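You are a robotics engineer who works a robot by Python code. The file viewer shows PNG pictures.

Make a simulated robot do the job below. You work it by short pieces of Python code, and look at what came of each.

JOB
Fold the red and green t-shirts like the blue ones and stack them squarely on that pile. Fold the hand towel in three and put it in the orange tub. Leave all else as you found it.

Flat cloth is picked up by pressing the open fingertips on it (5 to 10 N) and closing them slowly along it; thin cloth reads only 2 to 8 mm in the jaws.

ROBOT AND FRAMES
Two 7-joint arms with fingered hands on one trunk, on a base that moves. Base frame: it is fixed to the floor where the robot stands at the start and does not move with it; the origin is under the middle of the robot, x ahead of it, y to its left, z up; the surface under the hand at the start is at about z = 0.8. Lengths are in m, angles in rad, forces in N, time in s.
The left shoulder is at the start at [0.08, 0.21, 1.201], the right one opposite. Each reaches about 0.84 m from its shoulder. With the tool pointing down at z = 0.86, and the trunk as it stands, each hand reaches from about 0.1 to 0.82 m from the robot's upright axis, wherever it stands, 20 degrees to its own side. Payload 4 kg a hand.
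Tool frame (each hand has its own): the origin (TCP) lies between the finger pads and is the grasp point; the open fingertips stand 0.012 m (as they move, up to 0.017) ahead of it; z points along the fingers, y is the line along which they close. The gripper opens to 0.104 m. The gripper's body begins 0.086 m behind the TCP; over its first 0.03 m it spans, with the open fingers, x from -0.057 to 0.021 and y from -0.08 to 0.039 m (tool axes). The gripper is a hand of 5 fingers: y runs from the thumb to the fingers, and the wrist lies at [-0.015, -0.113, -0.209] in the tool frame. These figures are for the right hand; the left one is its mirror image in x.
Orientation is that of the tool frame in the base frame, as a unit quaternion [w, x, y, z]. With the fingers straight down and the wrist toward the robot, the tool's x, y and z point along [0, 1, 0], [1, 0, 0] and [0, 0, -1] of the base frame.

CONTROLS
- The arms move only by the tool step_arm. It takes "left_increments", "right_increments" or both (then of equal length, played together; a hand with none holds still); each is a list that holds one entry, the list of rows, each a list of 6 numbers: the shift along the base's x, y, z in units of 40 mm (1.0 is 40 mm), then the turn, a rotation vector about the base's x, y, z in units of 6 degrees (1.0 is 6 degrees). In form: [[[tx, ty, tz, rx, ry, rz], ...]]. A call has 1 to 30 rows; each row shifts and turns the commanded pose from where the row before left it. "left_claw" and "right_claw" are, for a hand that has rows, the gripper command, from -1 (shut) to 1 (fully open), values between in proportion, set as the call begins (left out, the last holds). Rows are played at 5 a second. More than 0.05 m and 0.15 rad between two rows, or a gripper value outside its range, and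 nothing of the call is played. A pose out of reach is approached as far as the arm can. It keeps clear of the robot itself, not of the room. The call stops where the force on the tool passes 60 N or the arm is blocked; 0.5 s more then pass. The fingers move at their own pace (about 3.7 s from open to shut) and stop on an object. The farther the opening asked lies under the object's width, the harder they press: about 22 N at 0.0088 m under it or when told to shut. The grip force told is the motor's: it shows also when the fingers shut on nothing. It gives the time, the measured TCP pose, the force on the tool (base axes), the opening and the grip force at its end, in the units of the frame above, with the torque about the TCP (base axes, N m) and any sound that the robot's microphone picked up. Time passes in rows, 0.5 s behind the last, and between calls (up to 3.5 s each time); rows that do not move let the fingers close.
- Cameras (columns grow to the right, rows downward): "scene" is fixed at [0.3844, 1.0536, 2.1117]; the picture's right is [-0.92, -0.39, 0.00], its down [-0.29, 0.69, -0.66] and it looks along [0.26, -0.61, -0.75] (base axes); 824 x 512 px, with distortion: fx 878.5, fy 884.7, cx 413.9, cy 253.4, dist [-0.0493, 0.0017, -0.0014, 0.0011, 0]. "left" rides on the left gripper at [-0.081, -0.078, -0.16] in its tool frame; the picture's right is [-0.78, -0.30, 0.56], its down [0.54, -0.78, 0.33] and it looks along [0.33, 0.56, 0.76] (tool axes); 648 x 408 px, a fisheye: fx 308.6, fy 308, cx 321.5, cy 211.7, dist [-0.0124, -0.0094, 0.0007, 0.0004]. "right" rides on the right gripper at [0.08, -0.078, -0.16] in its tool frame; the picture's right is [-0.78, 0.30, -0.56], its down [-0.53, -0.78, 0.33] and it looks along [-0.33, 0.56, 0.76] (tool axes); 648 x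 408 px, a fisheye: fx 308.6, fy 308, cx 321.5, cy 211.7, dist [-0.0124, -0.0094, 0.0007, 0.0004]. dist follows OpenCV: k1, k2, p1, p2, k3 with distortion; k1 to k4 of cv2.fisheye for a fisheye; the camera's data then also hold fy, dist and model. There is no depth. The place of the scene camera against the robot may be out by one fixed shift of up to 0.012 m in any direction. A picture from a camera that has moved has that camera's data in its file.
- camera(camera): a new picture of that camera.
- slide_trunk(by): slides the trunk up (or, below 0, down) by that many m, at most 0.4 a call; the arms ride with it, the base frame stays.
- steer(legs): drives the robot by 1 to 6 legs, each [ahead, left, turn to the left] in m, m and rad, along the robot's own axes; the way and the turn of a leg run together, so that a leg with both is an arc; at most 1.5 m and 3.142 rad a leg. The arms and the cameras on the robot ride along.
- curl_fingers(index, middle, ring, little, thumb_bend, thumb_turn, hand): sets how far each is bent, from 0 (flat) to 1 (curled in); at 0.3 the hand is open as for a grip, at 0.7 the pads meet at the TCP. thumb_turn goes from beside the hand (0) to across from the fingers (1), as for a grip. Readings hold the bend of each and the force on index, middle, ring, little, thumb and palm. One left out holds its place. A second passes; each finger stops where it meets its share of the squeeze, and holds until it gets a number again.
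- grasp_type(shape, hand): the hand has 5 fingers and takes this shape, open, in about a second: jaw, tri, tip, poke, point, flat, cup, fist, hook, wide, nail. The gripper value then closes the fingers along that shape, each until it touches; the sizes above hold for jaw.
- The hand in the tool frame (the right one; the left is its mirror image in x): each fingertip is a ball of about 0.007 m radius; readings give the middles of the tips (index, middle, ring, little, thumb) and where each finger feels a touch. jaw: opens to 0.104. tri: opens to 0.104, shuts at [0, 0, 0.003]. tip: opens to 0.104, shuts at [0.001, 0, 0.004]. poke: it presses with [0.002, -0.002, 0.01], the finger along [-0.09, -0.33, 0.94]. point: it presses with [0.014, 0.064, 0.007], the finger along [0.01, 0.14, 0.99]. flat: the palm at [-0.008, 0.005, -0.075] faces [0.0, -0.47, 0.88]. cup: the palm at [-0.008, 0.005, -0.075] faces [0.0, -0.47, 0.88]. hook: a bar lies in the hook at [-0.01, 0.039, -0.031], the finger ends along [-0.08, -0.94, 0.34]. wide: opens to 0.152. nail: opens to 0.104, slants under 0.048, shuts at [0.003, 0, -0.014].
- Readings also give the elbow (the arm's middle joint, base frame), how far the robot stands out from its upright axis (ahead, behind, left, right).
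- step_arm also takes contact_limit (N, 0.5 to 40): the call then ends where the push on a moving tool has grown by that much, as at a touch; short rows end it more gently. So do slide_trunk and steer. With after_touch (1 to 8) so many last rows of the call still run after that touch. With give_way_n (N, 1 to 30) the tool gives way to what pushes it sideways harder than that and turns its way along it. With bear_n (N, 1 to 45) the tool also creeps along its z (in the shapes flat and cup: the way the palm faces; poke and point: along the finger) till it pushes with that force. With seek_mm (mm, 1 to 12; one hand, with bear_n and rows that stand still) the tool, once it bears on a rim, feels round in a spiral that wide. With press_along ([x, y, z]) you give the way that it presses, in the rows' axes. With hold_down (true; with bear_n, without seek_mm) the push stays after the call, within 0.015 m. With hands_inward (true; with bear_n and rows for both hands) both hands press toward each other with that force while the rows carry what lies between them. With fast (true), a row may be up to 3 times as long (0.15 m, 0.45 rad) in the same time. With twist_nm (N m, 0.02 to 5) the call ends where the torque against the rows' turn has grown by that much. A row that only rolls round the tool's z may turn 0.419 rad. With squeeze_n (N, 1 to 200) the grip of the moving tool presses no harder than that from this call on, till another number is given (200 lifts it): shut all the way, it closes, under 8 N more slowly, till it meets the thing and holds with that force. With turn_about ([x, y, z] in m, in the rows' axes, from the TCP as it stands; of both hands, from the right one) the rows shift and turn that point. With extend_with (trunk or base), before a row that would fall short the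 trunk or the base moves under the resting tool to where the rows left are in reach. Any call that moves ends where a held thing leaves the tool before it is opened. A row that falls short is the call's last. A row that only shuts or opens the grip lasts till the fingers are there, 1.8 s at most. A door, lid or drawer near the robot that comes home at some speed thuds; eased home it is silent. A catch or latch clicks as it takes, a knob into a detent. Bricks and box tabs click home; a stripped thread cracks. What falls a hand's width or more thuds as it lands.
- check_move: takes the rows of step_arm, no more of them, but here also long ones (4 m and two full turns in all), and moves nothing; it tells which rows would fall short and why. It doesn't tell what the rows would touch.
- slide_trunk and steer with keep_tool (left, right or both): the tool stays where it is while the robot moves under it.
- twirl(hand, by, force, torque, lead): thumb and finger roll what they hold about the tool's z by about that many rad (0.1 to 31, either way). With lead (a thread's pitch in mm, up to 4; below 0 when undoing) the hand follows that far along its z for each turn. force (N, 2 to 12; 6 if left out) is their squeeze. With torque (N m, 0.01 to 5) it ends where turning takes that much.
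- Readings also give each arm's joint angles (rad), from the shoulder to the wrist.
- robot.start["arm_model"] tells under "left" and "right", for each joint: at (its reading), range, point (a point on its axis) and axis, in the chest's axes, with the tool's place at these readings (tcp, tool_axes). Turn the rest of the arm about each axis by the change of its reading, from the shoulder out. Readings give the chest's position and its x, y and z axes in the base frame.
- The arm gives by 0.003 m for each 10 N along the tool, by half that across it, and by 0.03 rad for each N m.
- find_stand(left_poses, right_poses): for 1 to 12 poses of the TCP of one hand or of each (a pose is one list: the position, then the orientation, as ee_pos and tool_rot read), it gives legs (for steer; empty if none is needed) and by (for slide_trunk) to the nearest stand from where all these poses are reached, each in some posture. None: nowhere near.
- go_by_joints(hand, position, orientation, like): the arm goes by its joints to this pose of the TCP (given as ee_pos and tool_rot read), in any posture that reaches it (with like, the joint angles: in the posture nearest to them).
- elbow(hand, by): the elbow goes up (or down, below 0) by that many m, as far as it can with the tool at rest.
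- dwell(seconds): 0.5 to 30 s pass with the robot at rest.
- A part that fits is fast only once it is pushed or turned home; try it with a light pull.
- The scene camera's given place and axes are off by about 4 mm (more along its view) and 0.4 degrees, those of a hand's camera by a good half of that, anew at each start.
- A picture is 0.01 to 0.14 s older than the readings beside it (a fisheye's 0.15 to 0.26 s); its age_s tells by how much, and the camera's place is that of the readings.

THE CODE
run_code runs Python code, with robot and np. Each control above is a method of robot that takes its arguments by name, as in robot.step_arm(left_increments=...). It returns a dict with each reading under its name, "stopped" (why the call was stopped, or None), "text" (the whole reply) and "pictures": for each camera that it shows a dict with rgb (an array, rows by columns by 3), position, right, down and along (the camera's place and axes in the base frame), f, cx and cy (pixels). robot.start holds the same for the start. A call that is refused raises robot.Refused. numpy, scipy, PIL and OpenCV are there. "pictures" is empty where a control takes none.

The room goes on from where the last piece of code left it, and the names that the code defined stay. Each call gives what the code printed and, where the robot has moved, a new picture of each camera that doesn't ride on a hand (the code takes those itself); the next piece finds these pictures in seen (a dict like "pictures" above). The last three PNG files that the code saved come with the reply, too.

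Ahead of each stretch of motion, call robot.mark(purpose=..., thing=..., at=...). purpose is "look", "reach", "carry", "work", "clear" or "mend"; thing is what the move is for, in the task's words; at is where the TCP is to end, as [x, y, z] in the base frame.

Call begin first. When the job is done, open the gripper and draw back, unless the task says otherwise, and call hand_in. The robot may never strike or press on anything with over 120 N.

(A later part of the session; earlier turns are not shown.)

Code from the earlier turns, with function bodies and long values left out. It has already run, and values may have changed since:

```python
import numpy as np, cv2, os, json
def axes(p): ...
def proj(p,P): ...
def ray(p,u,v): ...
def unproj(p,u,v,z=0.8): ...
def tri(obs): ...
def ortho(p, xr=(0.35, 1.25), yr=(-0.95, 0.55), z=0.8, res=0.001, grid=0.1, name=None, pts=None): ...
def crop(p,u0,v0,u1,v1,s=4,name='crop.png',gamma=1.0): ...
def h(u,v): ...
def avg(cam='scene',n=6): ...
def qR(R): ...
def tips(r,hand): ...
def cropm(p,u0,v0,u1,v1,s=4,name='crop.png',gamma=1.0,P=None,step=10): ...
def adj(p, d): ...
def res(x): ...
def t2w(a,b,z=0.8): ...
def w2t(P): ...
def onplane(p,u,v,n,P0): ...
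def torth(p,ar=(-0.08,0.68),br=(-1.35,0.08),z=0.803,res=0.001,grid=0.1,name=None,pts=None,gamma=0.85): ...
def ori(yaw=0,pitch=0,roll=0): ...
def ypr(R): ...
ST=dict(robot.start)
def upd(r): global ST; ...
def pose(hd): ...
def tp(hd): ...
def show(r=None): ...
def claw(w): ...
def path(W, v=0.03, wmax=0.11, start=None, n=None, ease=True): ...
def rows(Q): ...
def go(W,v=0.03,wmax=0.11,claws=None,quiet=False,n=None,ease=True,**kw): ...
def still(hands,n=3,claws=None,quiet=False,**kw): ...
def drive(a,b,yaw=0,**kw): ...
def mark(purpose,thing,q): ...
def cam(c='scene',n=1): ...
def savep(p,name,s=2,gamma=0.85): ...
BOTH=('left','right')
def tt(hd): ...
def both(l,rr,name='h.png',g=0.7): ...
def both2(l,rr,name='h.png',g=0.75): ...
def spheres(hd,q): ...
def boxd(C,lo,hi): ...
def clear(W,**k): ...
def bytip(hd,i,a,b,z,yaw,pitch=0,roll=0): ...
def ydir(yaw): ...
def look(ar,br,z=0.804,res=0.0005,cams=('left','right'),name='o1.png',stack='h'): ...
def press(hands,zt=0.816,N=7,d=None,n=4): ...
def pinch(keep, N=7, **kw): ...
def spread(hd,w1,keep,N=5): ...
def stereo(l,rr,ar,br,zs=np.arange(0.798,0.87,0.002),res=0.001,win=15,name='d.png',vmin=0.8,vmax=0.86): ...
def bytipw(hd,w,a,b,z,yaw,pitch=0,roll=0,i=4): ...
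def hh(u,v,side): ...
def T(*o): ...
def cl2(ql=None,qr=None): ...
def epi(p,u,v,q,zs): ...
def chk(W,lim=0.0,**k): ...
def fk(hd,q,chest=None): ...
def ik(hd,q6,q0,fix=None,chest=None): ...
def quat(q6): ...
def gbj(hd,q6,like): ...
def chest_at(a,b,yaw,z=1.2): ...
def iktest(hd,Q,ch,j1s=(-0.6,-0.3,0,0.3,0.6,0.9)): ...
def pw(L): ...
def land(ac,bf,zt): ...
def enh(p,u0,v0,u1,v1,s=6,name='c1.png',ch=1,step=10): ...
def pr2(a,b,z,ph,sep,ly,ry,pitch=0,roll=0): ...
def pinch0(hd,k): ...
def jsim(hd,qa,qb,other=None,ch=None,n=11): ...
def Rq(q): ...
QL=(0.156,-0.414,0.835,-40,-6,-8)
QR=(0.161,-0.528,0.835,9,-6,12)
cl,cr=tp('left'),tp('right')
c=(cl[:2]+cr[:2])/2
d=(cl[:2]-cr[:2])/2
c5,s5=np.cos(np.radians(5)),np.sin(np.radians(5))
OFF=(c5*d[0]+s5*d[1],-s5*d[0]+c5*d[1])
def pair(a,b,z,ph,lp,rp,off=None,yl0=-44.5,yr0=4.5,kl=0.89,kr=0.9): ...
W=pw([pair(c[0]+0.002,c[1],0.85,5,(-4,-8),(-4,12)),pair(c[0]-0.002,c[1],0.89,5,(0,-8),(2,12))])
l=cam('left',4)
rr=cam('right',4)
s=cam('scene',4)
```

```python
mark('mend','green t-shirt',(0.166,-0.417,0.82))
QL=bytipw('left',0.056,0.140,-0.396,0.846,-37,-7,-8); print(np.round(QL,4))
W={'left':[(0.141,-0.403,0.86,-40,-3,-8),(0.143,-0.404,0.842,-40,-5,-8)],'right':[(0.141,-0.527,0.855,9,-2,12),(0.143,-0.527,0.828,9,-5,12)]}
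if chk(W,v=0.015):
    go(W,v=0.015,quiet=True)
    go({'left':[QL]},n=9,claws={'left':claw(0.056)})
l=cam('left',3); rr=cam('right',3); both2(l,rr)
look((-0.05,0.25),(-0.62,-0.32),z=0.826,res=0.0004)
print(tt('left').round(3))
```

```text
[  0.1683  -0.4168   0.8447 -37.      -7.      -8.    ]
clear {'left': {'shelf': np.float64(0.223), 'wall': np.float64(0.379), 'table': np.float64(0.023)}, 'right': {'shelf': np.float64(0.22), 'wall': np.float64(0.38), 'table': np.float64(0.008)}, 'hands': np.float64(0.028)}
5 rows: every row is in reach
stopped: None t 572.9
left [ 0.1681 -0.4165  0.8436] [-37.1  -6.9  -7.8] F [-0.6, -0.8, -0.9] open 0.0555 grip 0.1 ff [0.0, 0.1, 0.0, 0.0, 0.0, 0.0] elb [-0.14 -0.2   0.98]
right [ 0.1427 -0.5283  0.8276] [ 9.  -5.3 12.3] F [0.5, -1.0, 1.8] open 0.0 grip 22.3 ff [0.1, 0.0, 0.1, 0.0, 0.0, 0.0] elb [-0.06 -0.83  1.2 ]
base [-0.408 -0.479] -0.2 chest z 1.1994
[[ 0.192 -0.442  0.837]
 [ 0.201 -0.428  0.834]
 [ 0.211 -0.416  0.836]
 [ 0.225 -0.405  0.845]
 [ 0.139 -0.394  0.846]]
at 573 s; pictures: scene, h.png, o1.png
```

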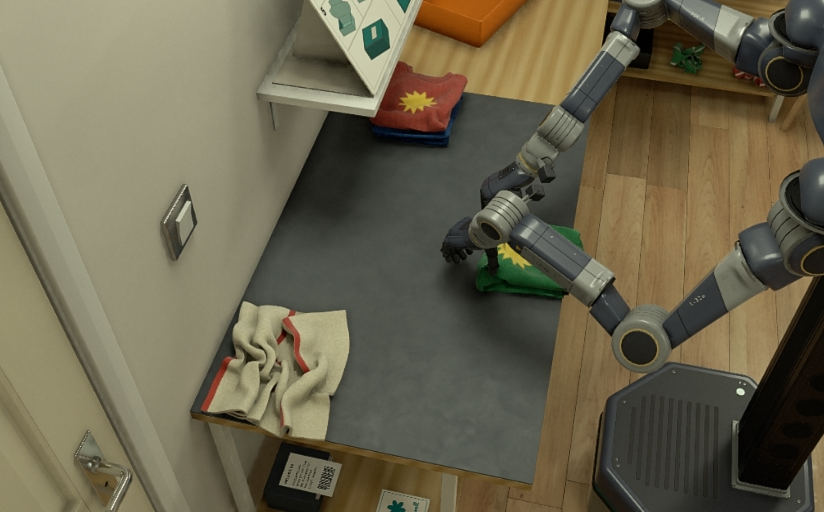

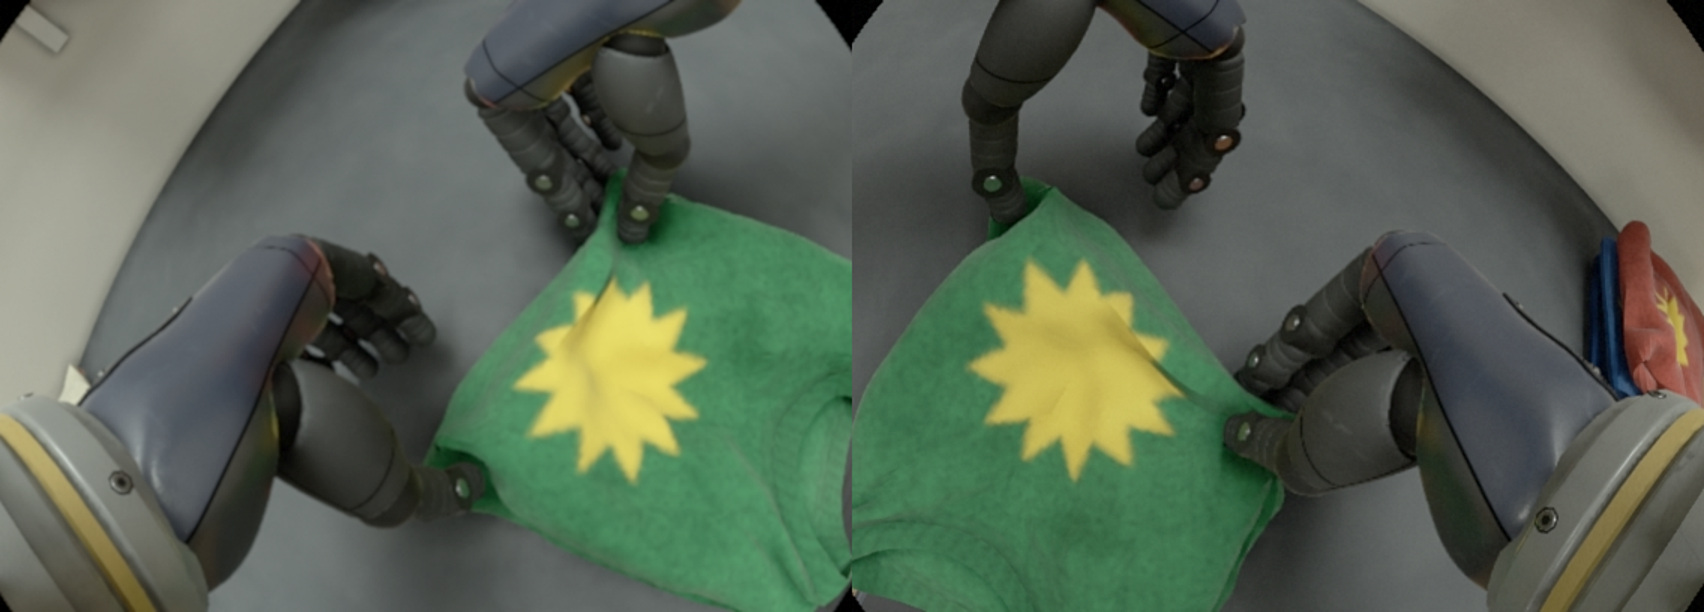

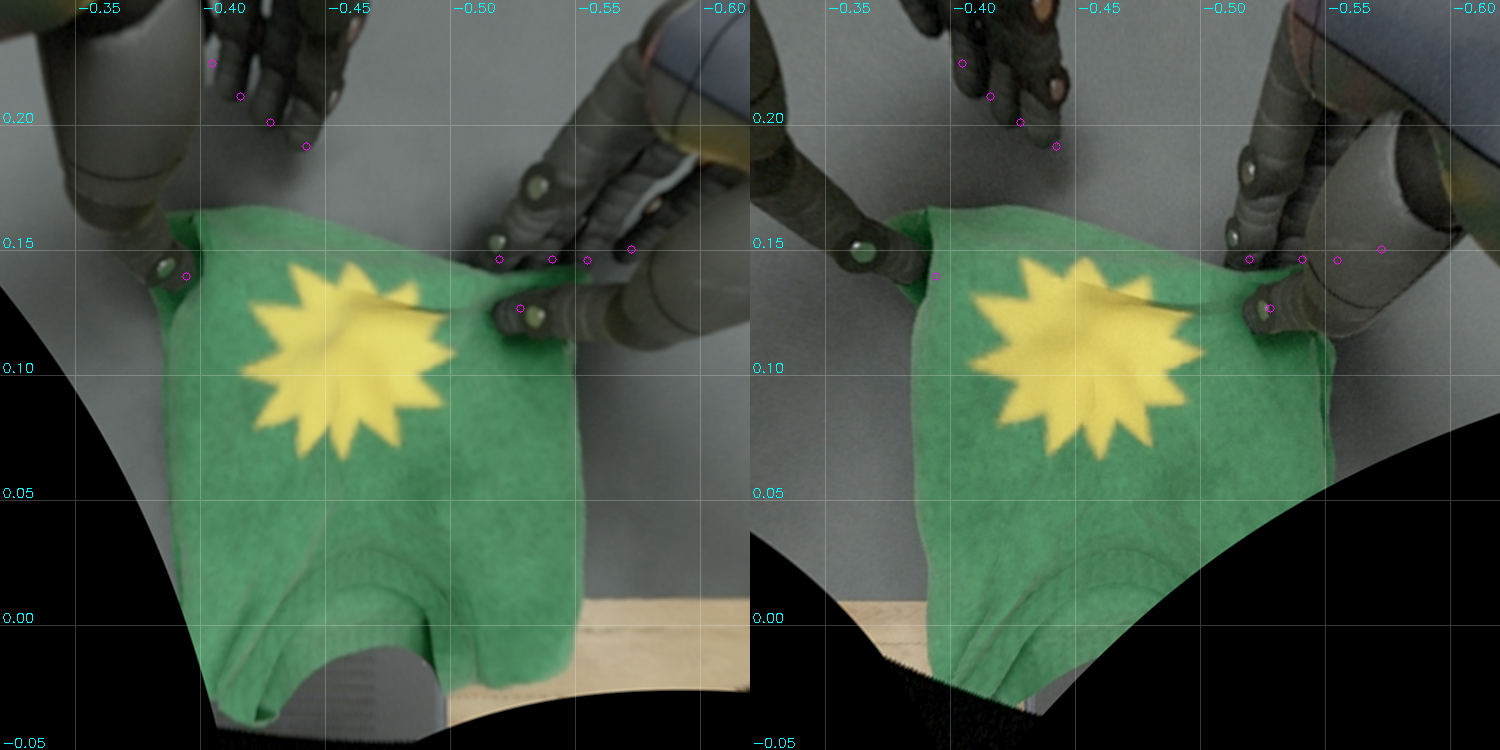

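```python
qr=tuple(tp('right'))
for yw,ro in ((-38,-10),(-34,-12)):
    q_=bytipw('left',0.05,0.128,-0.403,0.82,yw,-8,ro); print(np.round(q_,4),cl2(q_,qr))
Q1=bytipw('left',0.05,0.134,-0.397,0.866,-38,-8,-9); Q2=bytipw('left',0.05,0.128,-0.404,0.858,-38,-8,-10); Q3=bytipw('left',0.05,0.128,-0.404,0.836,-38,-8,-10)
W={'left':[Q1,Q2,Q3]}
if chk(W,v=0.012):
    go(W,v=0.012,claws={'left':claw(0.05)},quiet=True)
    r=press(['left'],0.818,N=7,n=4); show(r)
    l=cam('left',2); rr=cam('right',2); both2(l,rr)
    print(tt('left').round(3))
```

```text
[  0.1536  -0.4224   0.8185 -38.      -8.     -10.    ] [0.239 0.366 0.243 0.38  0.007 4.    4.   ]
[  0.155   -0.4204   0.8185 -34.      -8.     -12.    ] [0.24  0.363 0.243 0.38  0.009 4.    4.   ]
clear {'left': {'shelf': np.float64(0.205), 'wall': np.float64(0.353), 'table': np.float64(0.015)}}
6 rows: every row is in reach
stopped: None t 576.2
left [ 0.1534 -0.425   0.8176] [-37.7  -7.6  -9.7] F [-2.9, -0.2, 9.4] open 0.0493 grip 0.1 ff [0.1, 5.8, 3.0, 0.0, 0.1, 0.0] elb [-0.15 -0.21  0.96]
right [ 0.1421 -0.5284  0.8279] [ 9.  -5.3 12.3] F [-0.4, -0.4, 1.3] open 0.0 grip 22.4 ff [0.0, 0.1, 0.0, 0.0, 0.0, 0.1] elb [-0.06 -0.83  1.2 ]
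base [-0.408 -0.479] -0.2 chest z 1.1994
[[ 0.174 -0.45   0.81 ]
 [ 0.183 -0.435  0.809]
 [ 0.196 -0.423  0.808]
 [ 0.208 -0.411  0.817]
 [ 0.127 -0.406  0.818]]
at 576 s; pictures: scene, h.png
```

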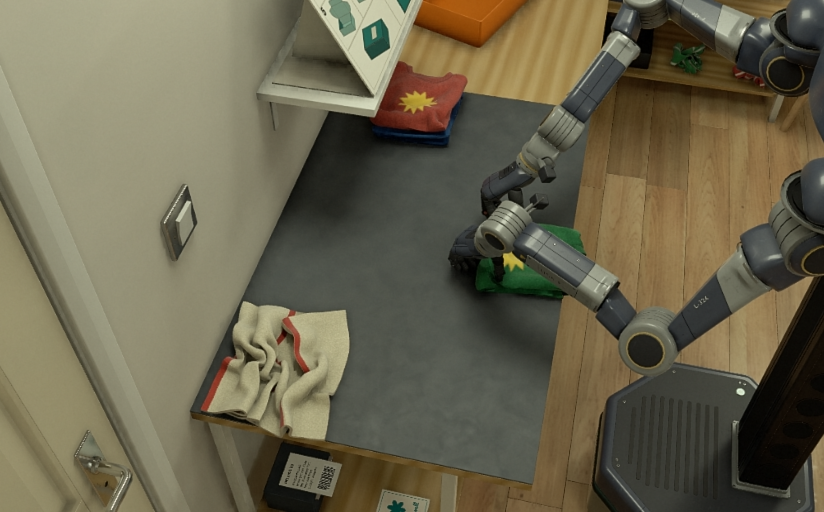

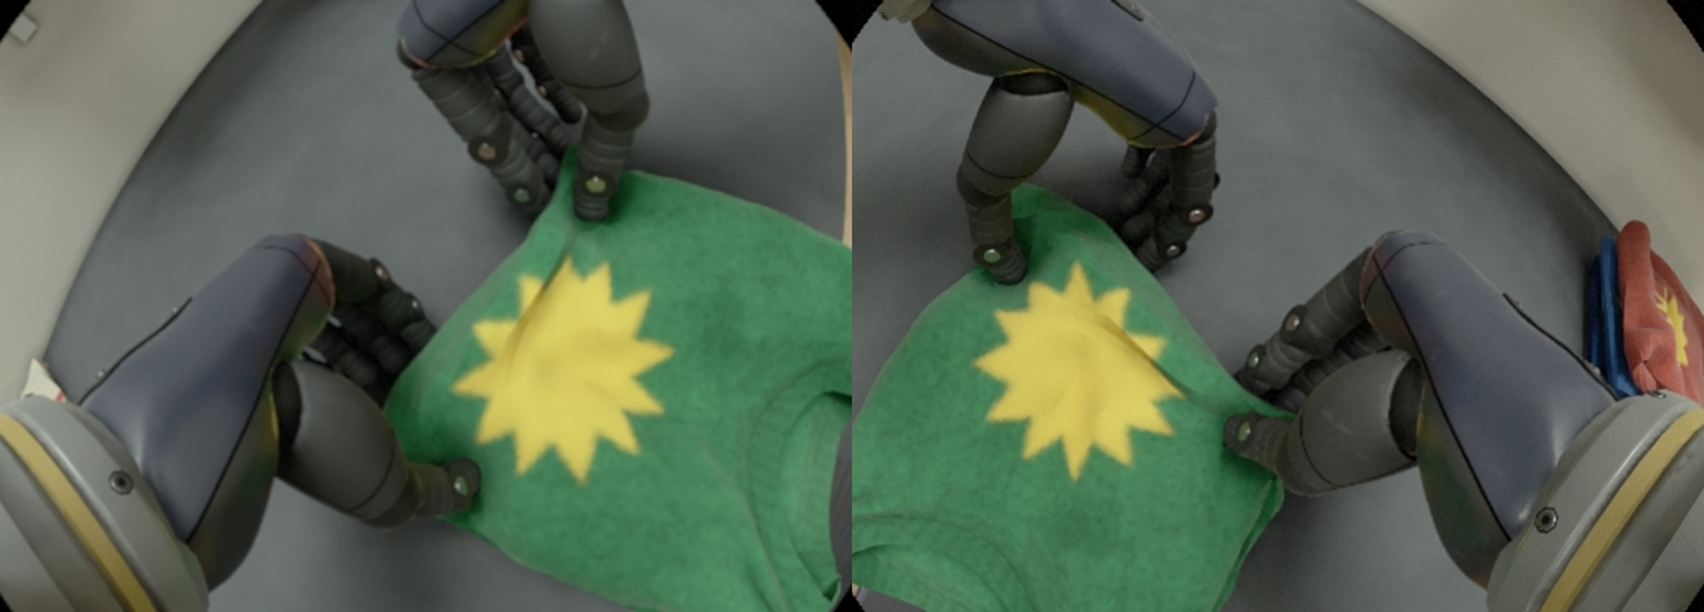

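```python
pinch({'left':-0.85},N=6)
cl,cr=tp('left'),tp('right'); c=(cl[:2]+cr[:2])/2; d=(cl[:2]-cr[:2])/2; print(cl.round(4),cr.round(4),c,d)
OFF=(float(d[0]),float(d[1]))
def pair(a,b,z,ph,lp,rp,off=None,yl0=-38,yr0=9,kl=0.82,kr=0.84):
    off=off or OFF
    c,s_=np.cos(np.radians(ph)),np.sin(np.radians(ph)); d=np.array([c*off[0]-s_*off[1],s_*off[0]+c*off[1]])
    return (a+d[0],b+d[1],z,yl0+kl*ph,*lp),(a-d[0],b-d[1],z,yr0+kr*ph,*rp)
mark('carry','green t-shirt',(0.458,-0.79,0.895))
W=pw([pair(c[0]+0.002,c[1],0.85,0,(-4,-9),(-3,12)),pair(c[0]-0.002,c[1],0.895,0,(0,-9),(2,12))])
if chk(W,v=0.015):
    go(W,v=0.015)
l=cam('left',2); rr=cam('right',2); both2(l,rr)
s=cam('scene',2); enh(s,440,180,600,310,7,'c1.png'); print(ST['left_bend'],ST['right_bend'])
```

```text
stopped: None t 579.0
left [ 0.1354 -0.4119  0.8163] [-37.7  -8.2 -10.1] F [0.5, -4.3, 5.9] open 0.0019 grip 22.4 ff [0.0, 0.1, 0.0, 0.0, 0.0, 0.1] elb [-0.16 -0.2   0.96]
right [ 0.1419 -0.5273  0.828 ] [ 9.1 -5.3 12.3] F [-1.3, 2.5, 1.4] open 0.0 grip 21.7 ff [0.0, 0.0, 0.0, 0.0, 0.1, 0.0] elb [-0.06 -0.83  1.2 ]
base [-0.408 -0.479] -0.2 chest z 1.1994
[  0.1354  -0.4119   0.8163 -37.7493  -8.2293 -10.0868] [ 0.1419 -0.5273  0.828   9.0748 -5.2954 12.3375] [ 0.13864486 -0.46957408] [-0.00326659  0.05771161]
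clear {'left': {'shelf': np.float64(0.221), 'wall': np.float64(0.384), 'table': np.float64(-0.004)}, 'right': {'shelf': np.float64(0.215), 'wall': np.float64(0.38), 'table': np.float64(0.008)}, 'hands': np.float64(0.017)}
7 rows: every row is in reach
stopped: None t 580.9
left [ 0.1333 -0.4111  0.8923] [-37.8  -0.2  -8.8] F [1.7, -3.3, -1.0] open 0.0 grip 21.9 ff [0.0, 0.0, 0.1, 0.0, 0.0, 0.1] elb [-0.17 -0.19  0.95]
right [ 0.1405 -0.5276  0.8941] [ 9.2  2.2 12. ] F [-0.8, 3.3, 1.3] open 0.0 grip 22.4 ff [0.0, 0.0, 0.1, 0.0, 0.0, 0.0] elb [-0.08 -0.85  1.23]
base [-0.408 -0.479] -0.2 chest z 1.1975
[0.64, 0.7, 0.72, 0.72, 0.68, 1.0] [0.69, 0.7, 0.71, 0.72, 0.66, 1.0]
at 581 s; pictures: scene, h.png, c1.png
```

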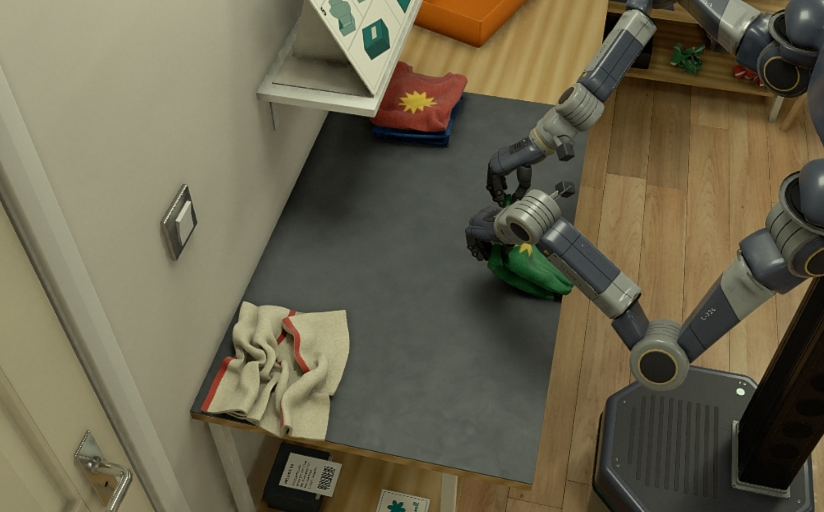

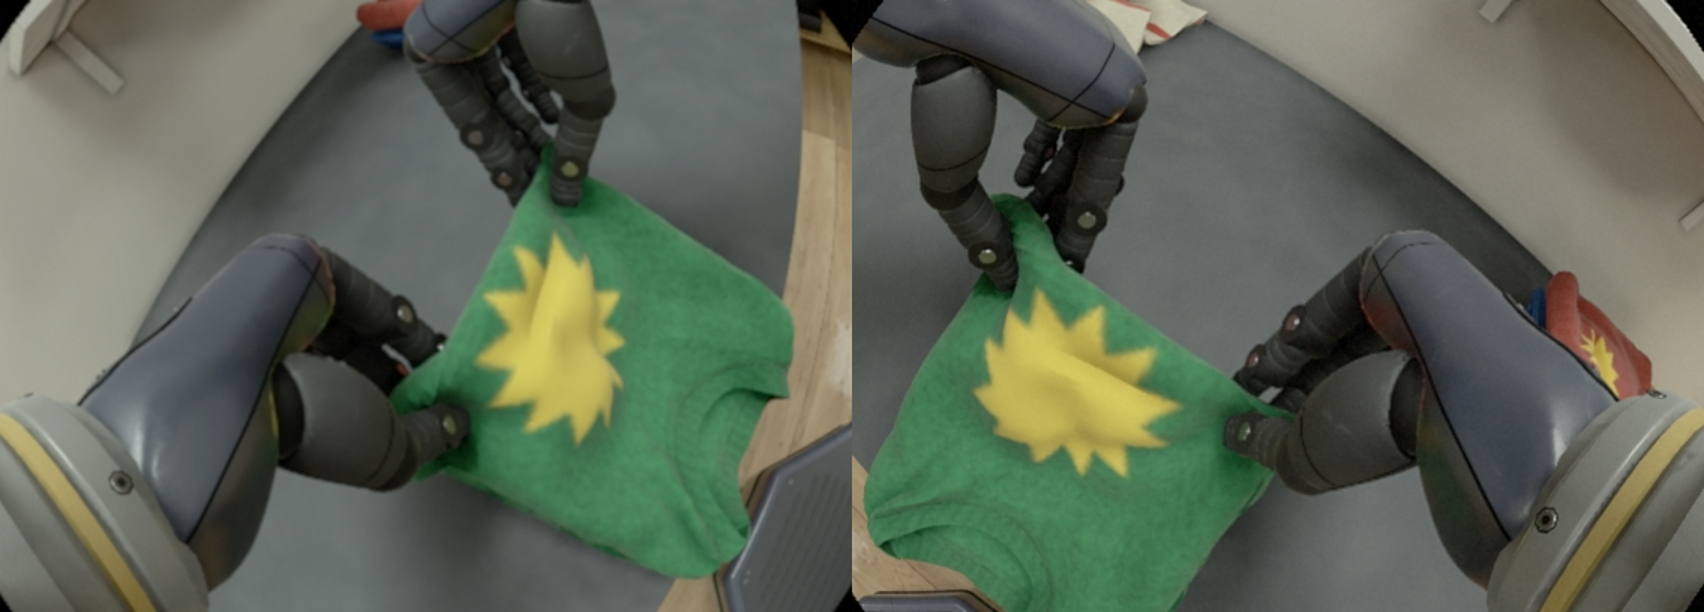

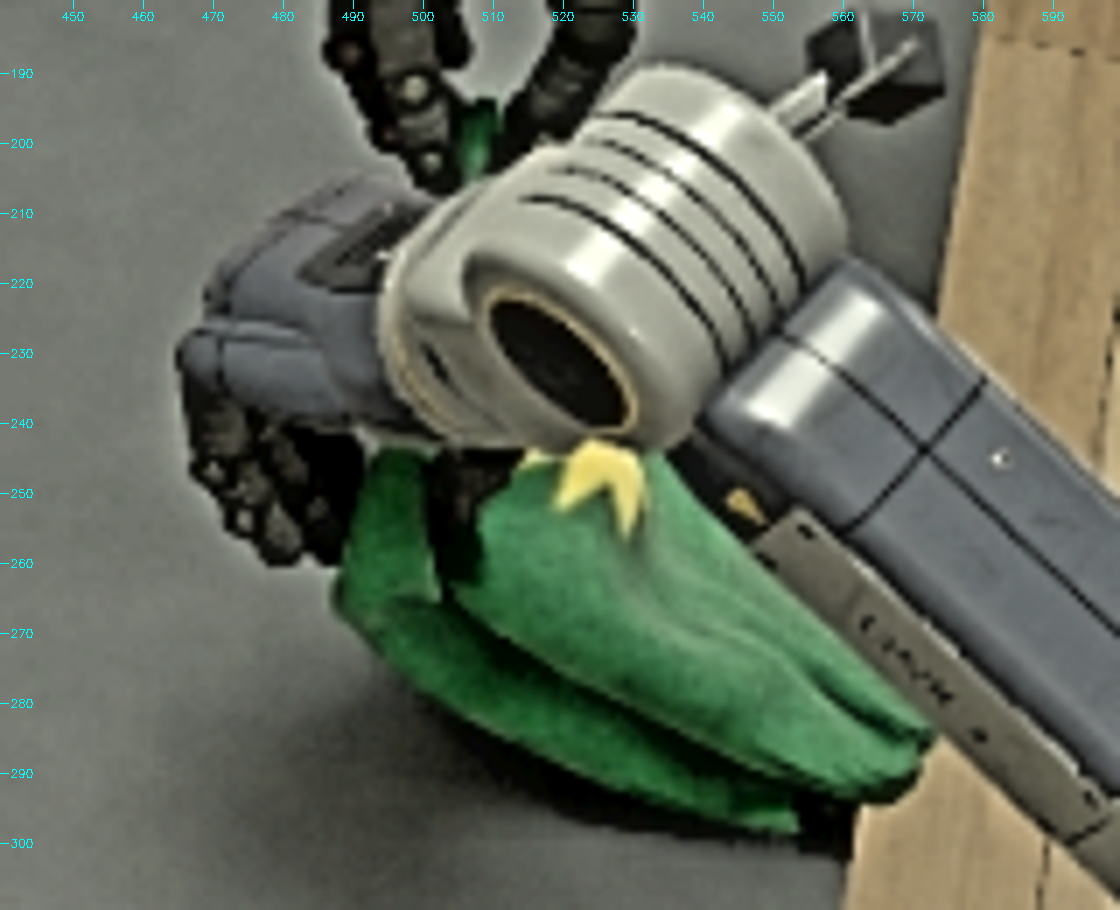

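```python
OFF=(-0.003,0.0562)
Lp=[pair(0.115,-0.478,0.965,5,(5,-10),(10,12)),pair(0.08,-0.497,1.03,13,(10,-11),(18,11)),pair(0.046,-0.516,1.065,20,(13,-12),(24,10))]
W=pw(Lp)
if chk(W,v=0.022):
    go(W,v=0.022)
    l=cam('left',2); rr=cam('right',2); both2(l,rr)
    s=cam('scene',2); enh(s,470,60,680,300,4,'c1.png')
    print(ST['right_joint angles'],ST['left_joint angles'])
```

```text
clear {'left': {'shelf': np.float64(0.219), 'wall': np.float64(0.391), 'table': np.float64(0.074)}, 'right': {'shelf': np.float64(0.204), 'wall': np.float64(0.388), 'table': np.float64(0.076)}, 'hands': np.float64(0.032)}
12 rows: every row is in reach
stopped: None t 585.2
left [ 0.0246 -0.4651  1.0648] [-21.4  13.2 -12.1] F [2.3, -3.2, -2.8] open 0.0 grip 21.9 ff [0.0, 0.0, 0.0, 0.1, 0.0, 0.1] elb [-0.14 -0.21  0.97]
right [ 0.0676 -0.5689  1.0655] [25.4 23.9 10.2] F [-1.8, 1.6, 0.7] open 0.0 grip 21.7 ff [0.0, 0.1, 0.1, 0.0, 0.0, 0.0] elb [-0.21 -0.95  1.13]
base [-0.408 -0.479] -0.2 chest z 1.1969
[1.089, 1.346, -1.405, 2.162, 0.956, -0.867, 0.752] [0.215, 0.777, -0.66, 2.171, 0.508, -1.784, 0.576]
at 588 s; pictures: scene, h.png, c1.png
```

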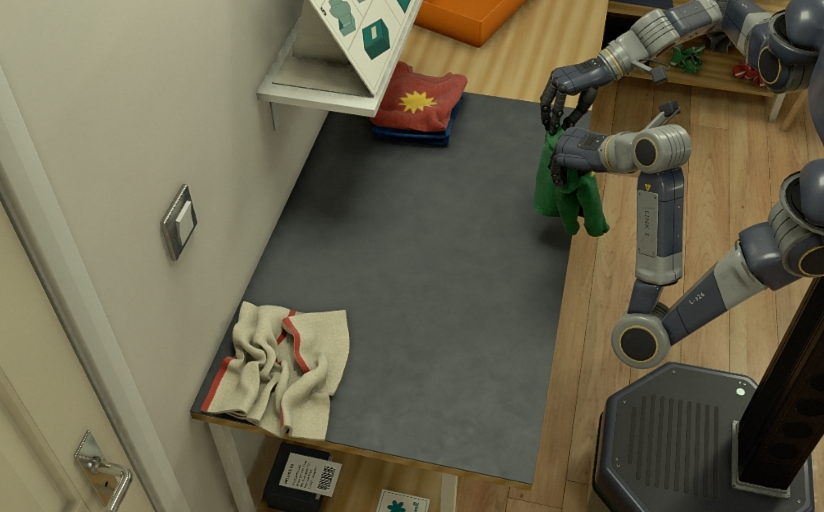

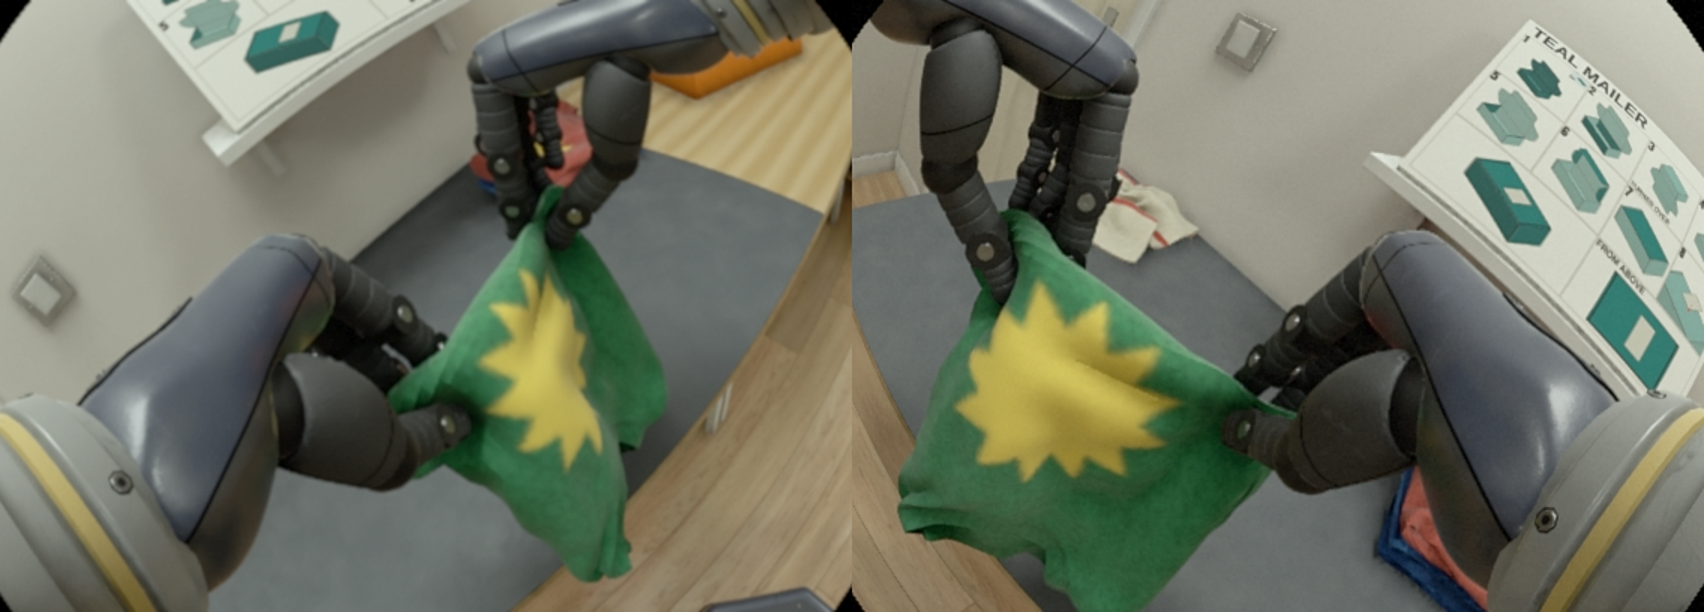

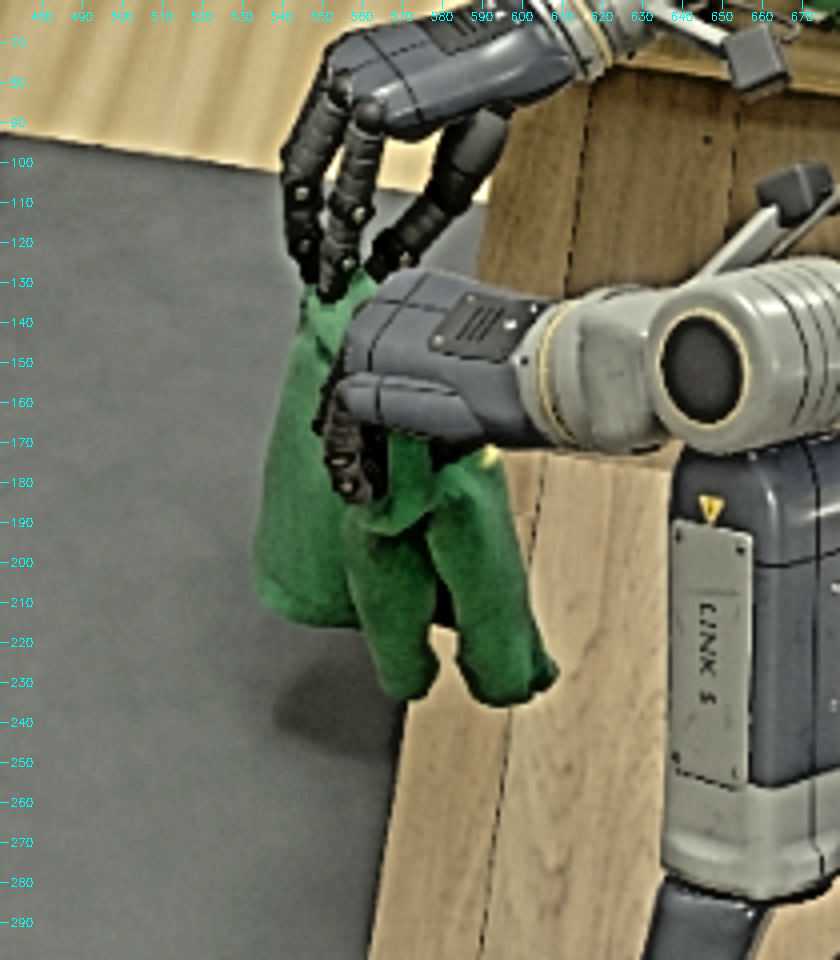

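```python
show()
mark('carry','green t-shirt',(0.27,-0.93,1.065))
drive(-0.205,-1.045,25)
l=cam('left',3); rr=cam('right',3); both2(l,rr)
s=cam('scene',3); enh(s,340,0,600,200,5,'c1.png')
```

```text
left [ 0.0246 -0.4651  1.0648] [-21.4  13.2 -12.1] F [2.3, -3.2, -2.8] open 0.0 grip 21.9 ff [0.0, 0.0, 0.0, 0.1, 0.0, 0.1] elb [-0.14 -0.21  0.97]
right [ 0.0676 -0.5689  1.0655] [25.4 23.9 10.2] F [-1.8, 1.6, 0.7] open 0.0 grip 21.7 ff [0.0, 0.1, 0.1, 0.0, 0.0, 0.0] elb [-0.21 -0.95  1.13]
base [-0.408 -0.479] -0.2 chest z 1.1969
stopped: None t 591.7
left [ 0.1844 -0.8412  1.0645] [  4.1  13.1 -12.1] F [3.6, -0.3, -1.9] open 0.0 grip 22.1 ff [0.0, 0.0, 0.0, 0.0, 0.0, 0.1] elb [-0.07 -0.68  0.97]
right [ 0.2684 -0.9159  1.065 ] [50.9 23.9 10.2] F [-2.7, -0.4, 1.0] open 0.0 grip 22.0 ff [0.0, 0.1, 0.0, 0.0, 0.1, 0.0] elb [ 0.19 -1.38  1.13]
base [-0.202 -1.038] 26.0 chest z 1.1969
at 593 s; pictures: scene, h.png, c1.png
```

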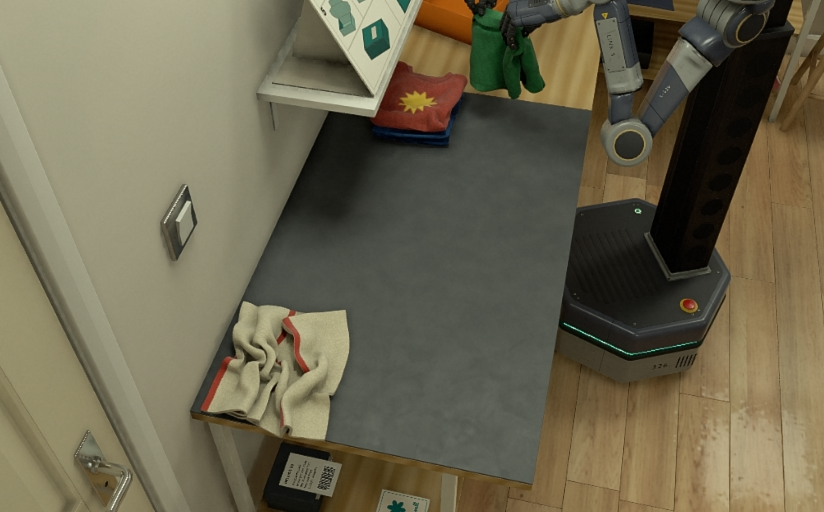

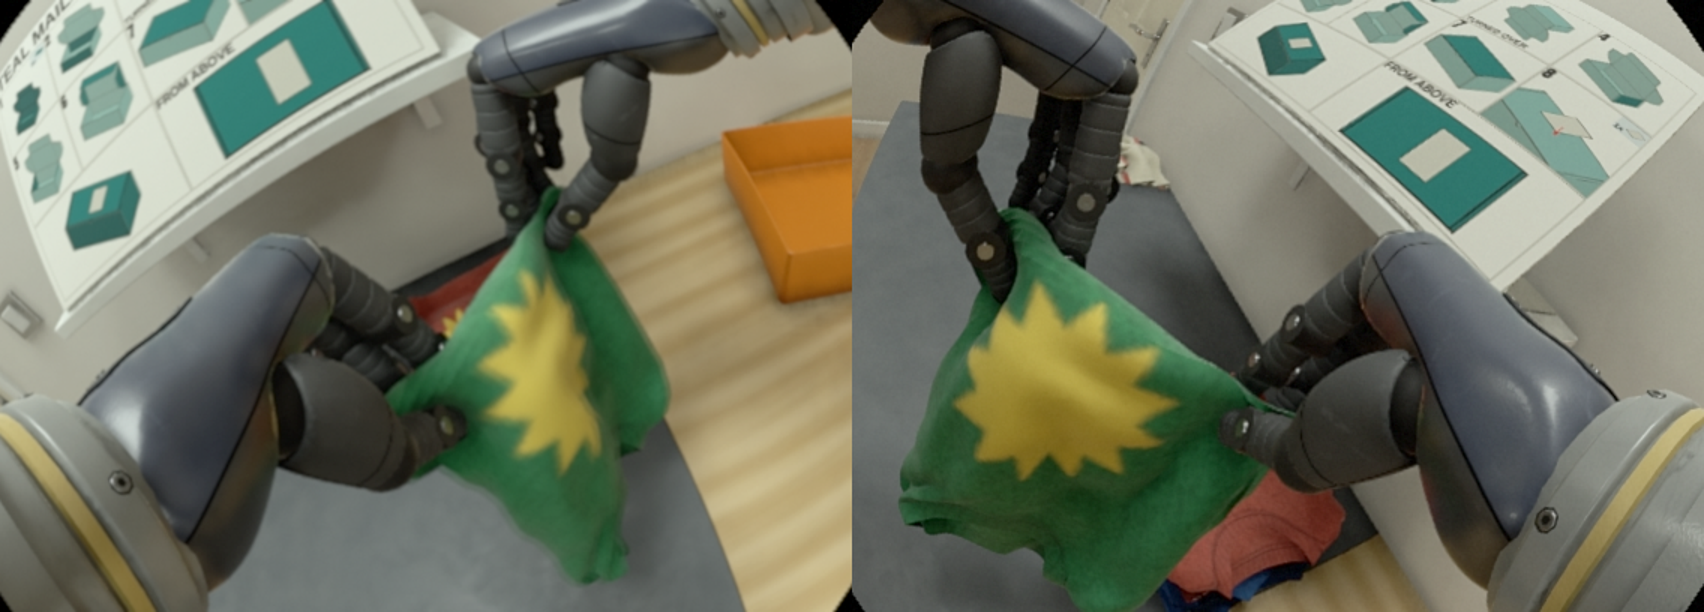

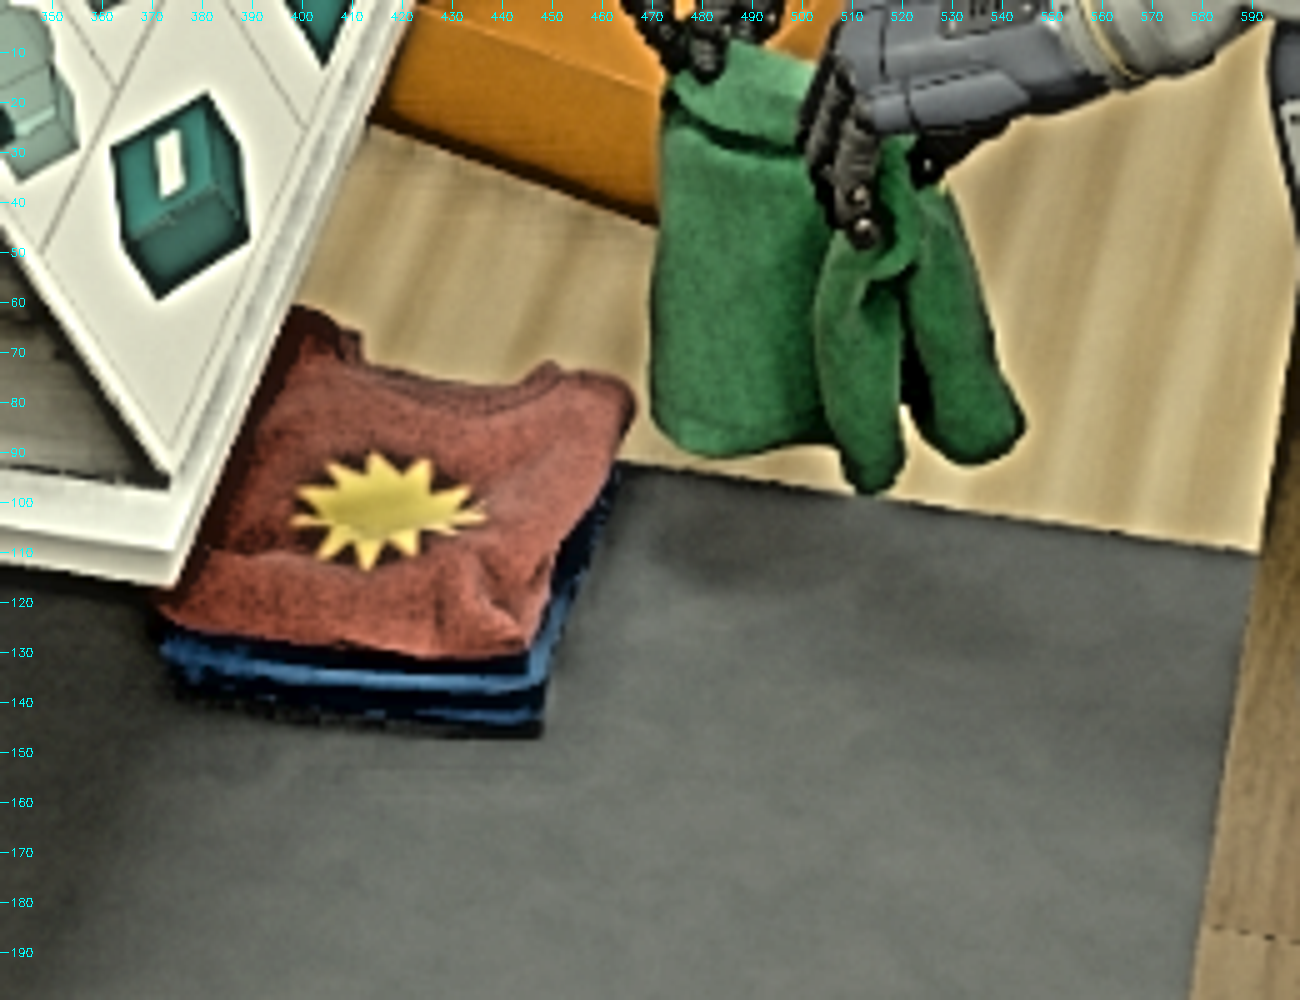

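```python
enh(rr,50,250,400,408,4,'c1.png'); enh(l,330,140,520,408,4,'c2.png')
print('L shoulder bottom',T((l,432,388),(s,535,92)),T((rr,74,345),(s,543,85)))
print('hem left corner', [w2t(unproj(s,513,98,z)).round(3).tolist() for z in (0.88,0.9,0.92)])
print('hem right', [w2t(unproj(s,480,90,z)).round(3).tolist() for z in (0.88,0.9,0.92)])
print('red far shoulder',T((rr,365,345),(s,399,61)))
def land2(ac,bf,zt):
    return [pair(ac,bf-0.275,1.068,90,(26,-16),(62,0)),pair(ac,bf-0.245,1.03,90,(26,-16),(66,0)),pair(ac,bf-0.19,1.003,90,(26,-16),(70,0)),pair(ac,bf-0.125,0.992,90,(24,-16),(70,0)),
            pair(ac,bf-0.072,zt+0.092,90,(18,-14),(54,0)),pair(ac,bf-0.04,zt+0.038,90,(8,-10),(32,0))]
OFF=(-0.003,0.0545)
for ql,qr in land2(0.395,-0.75,0.86): print(np.round(ql,3),np.round(qr,3),cl2(ql,qr))
```

```text
L shoulder bottom (array([ 0.1219, -0.8626,  0.9094]), [0.0079, 0.0079]) (array([ 0.1125, -0.8812,  0.9187]), [0.003, 0.003])
hem left corner [[0.177, -0.87, 0.88], [0.175, -0.844, 0.9], [0.172, -0.819, 0.92]]
hem right [[0.254, -0.881, 0.88], [0.25, -0.855, 0.9], [0.247, -0.83, 0.92]]
red far shoulder (array([ 0.457 , -0.9411,  0.8829]), [0.001, 0.001])
[  0.34   -1.028   1.068  35.8    26.    -16.   ] [ 0.45  -1.022  1.068 84.6   62.     0.   ] [0.032 0.232 0.054 0.093 0.075 5.    5.   ]
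[  0.34   -0.998   1.03   35.8    26.    -16.   ] [ 0.45  -0.992  1.03  84.6   66.     0.   ] [0.016 0.232 0.043 0.093 0.077 5.    5.   ]
[  0.34   -0.943   1.003  35.8    26.    -16.   ] [ 0.45  -0.937  1.003 84.6   70.     0.   ] [0.025 0.232 0.013 0.093 0.078 5.    5.   ]
[  0.34   -0.878   0.992  35.8    24.    -16.   ] [ 0.45  -0.872  0.992 84.6   70.     0.   ] [0.032 0.231 0.018 0.093 0.077 5.    5.   ]
[  0.34   -0.825   0.952  35.8    18.    -14.   ] [ 0.45  -0.819  0.952 84.6   54.     0.   ] [0.057 0.225 0.042 0.093 0.068 5.    5.   ]
[  0.34   -0.793   0.898  35.8     8.    -10.   ] [ 0.45  -0.787  0.898 84.6   32.     0.   ] [0.068 0.216 0.026 0.09  0.042 4.    4.   ]
at 593 s; pictures: c1.png, c2.png
```

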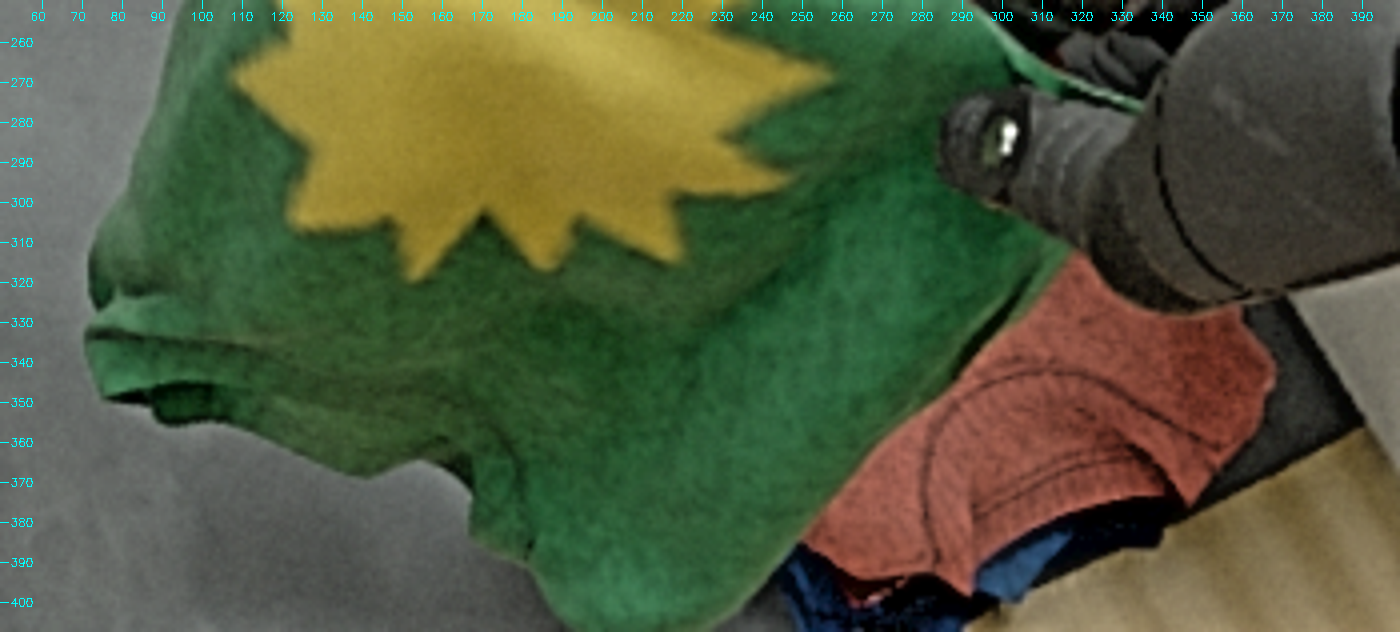

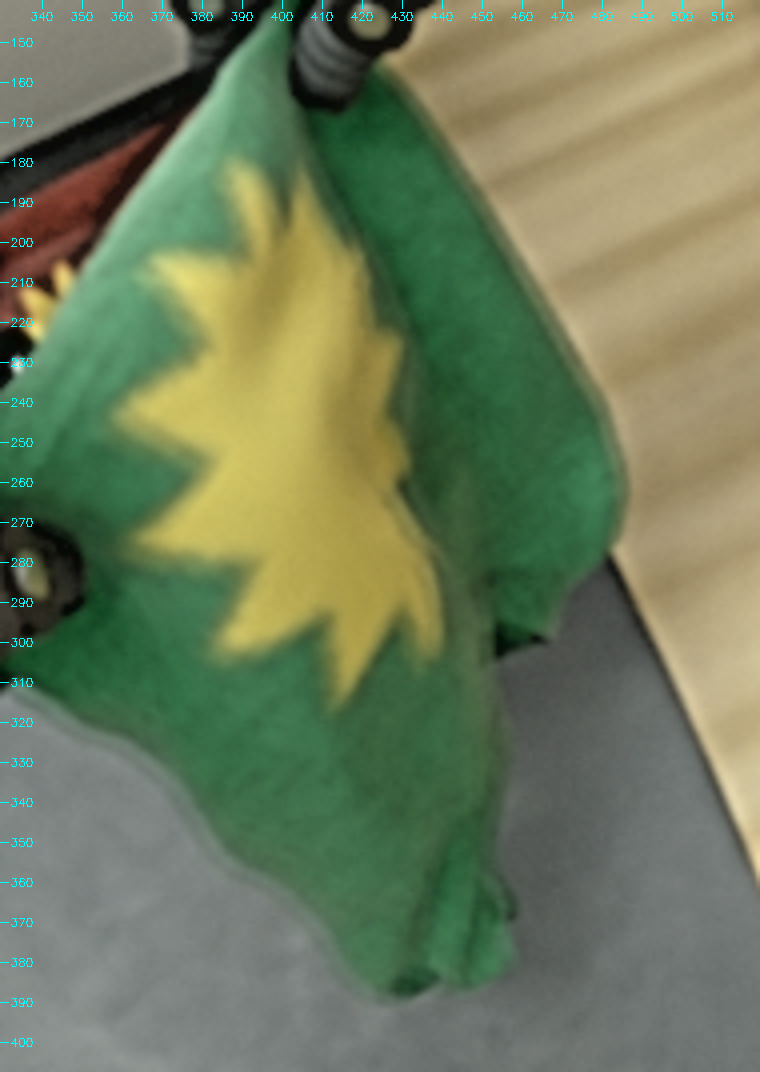

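```python
AC=0.392
Lp=[pair(0.275,-0.96,1.07,68,(21,-14),(46,4)),pair(0.345,-1.008,1.073,84,(26,-16),(59,0)),pair(AC,-1.003,1.064,90,(28,-16),(65,0))]
Ld=[pair(AC,-0.985,1.042,90,(28,-16),(67,0)),pair(AC,-0.957,1.011,90,(27,-16),(70,0)),pair(AC,-0.915,0.994,90,(26,-16),(70,0)),pair(AC,-0.865,0.984,90,(23,-16),(67,0)),
    pair(AC,-0.822,0.953,90,(17,-14),(53,0)),pair(AC,-0.794,0.905,90,(8,-10),(34,0))]
for ql,qr in Lp+Ld: print(cl2(ql,qr))
ok=chk(pw(Lp+Ld),v=0.022)
if ok:
    mark('carry','green t-shirt',Ld[-1][1])
    go(pw(Lp),v=0.022)
    print(ST['right_joint angles'],ST['left_joint angles'])
    l=cam('left',3); rr=cam('right',3); both2(l,rr)
    s=cam('scene',3); enh(s,340,0,540,160,6,'c1.png')
```

```text
[0.115 0.335 0.026 0.219 0.073 5.    5.   ]
[0.062 0.28  0.043 0.146 0.075 5.    5.   ]
[0.023 0.237 0.034 0.096 0.077 5.    5.   ]
[0.018 0.237 0.031 0.096 0.078 5.    5.   ]
[0.023 0.236 0.018 0.096 0.079 5.    5.   ]
[0.033 0.235 0.016 0.096 0.078 5.    5.   ]
[0.04  0.233 0.025 0.096 0.076 5.    5.   ]
[0.058 0.228 0.04  0.096 0.067 5.    5.   ]
[0.069 0.219 0.03  0.093 0.047 4.    4.   ]
clear {'left': {'shelf': np.float64(0.017), 'wall': np.float64(0.219), 'table': np.float64(0.088)}, 'right': {'shelf': np.float64(0.014), 'wall': np.float64(0.093), 'table': np.float64(0.093)}, 'hands': np.float64(0.047)}
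28 rows: every row is in reach
stopped: None t 596.4
left [ 0.338  -1.0037  1.0629] [ 36.1  28.  -15.9] F [3.8, 2.2, -2.3] open 0.0 grip 22.2 ff [0.0, 0.1, 0.0, 0.0, 0.0, 0.0] elb [ 0.03 -0.82  1.04]
right [ 0.4442 -1.0001  1.0632] [84.9 65.  -0.1] F [-4.1, -2.1, 0.4] open 0.0 grip 21.6 ff [0.0, 0.1, 0.0, 0.1, 0.0, 0.0] elb [ 0.15 -1.33  1.01]
base [-0.202 -1.037] 25.9 chest z 1.1971
[1.005, 0.927, -0.99, 1.068, 2.494, -1.201, -1.553] [-0.522, 1.056, -0.899, 1.401, -0.312, -1.696, 1.384]
at 597 s; pictures: scene, h.png, c1.png
```

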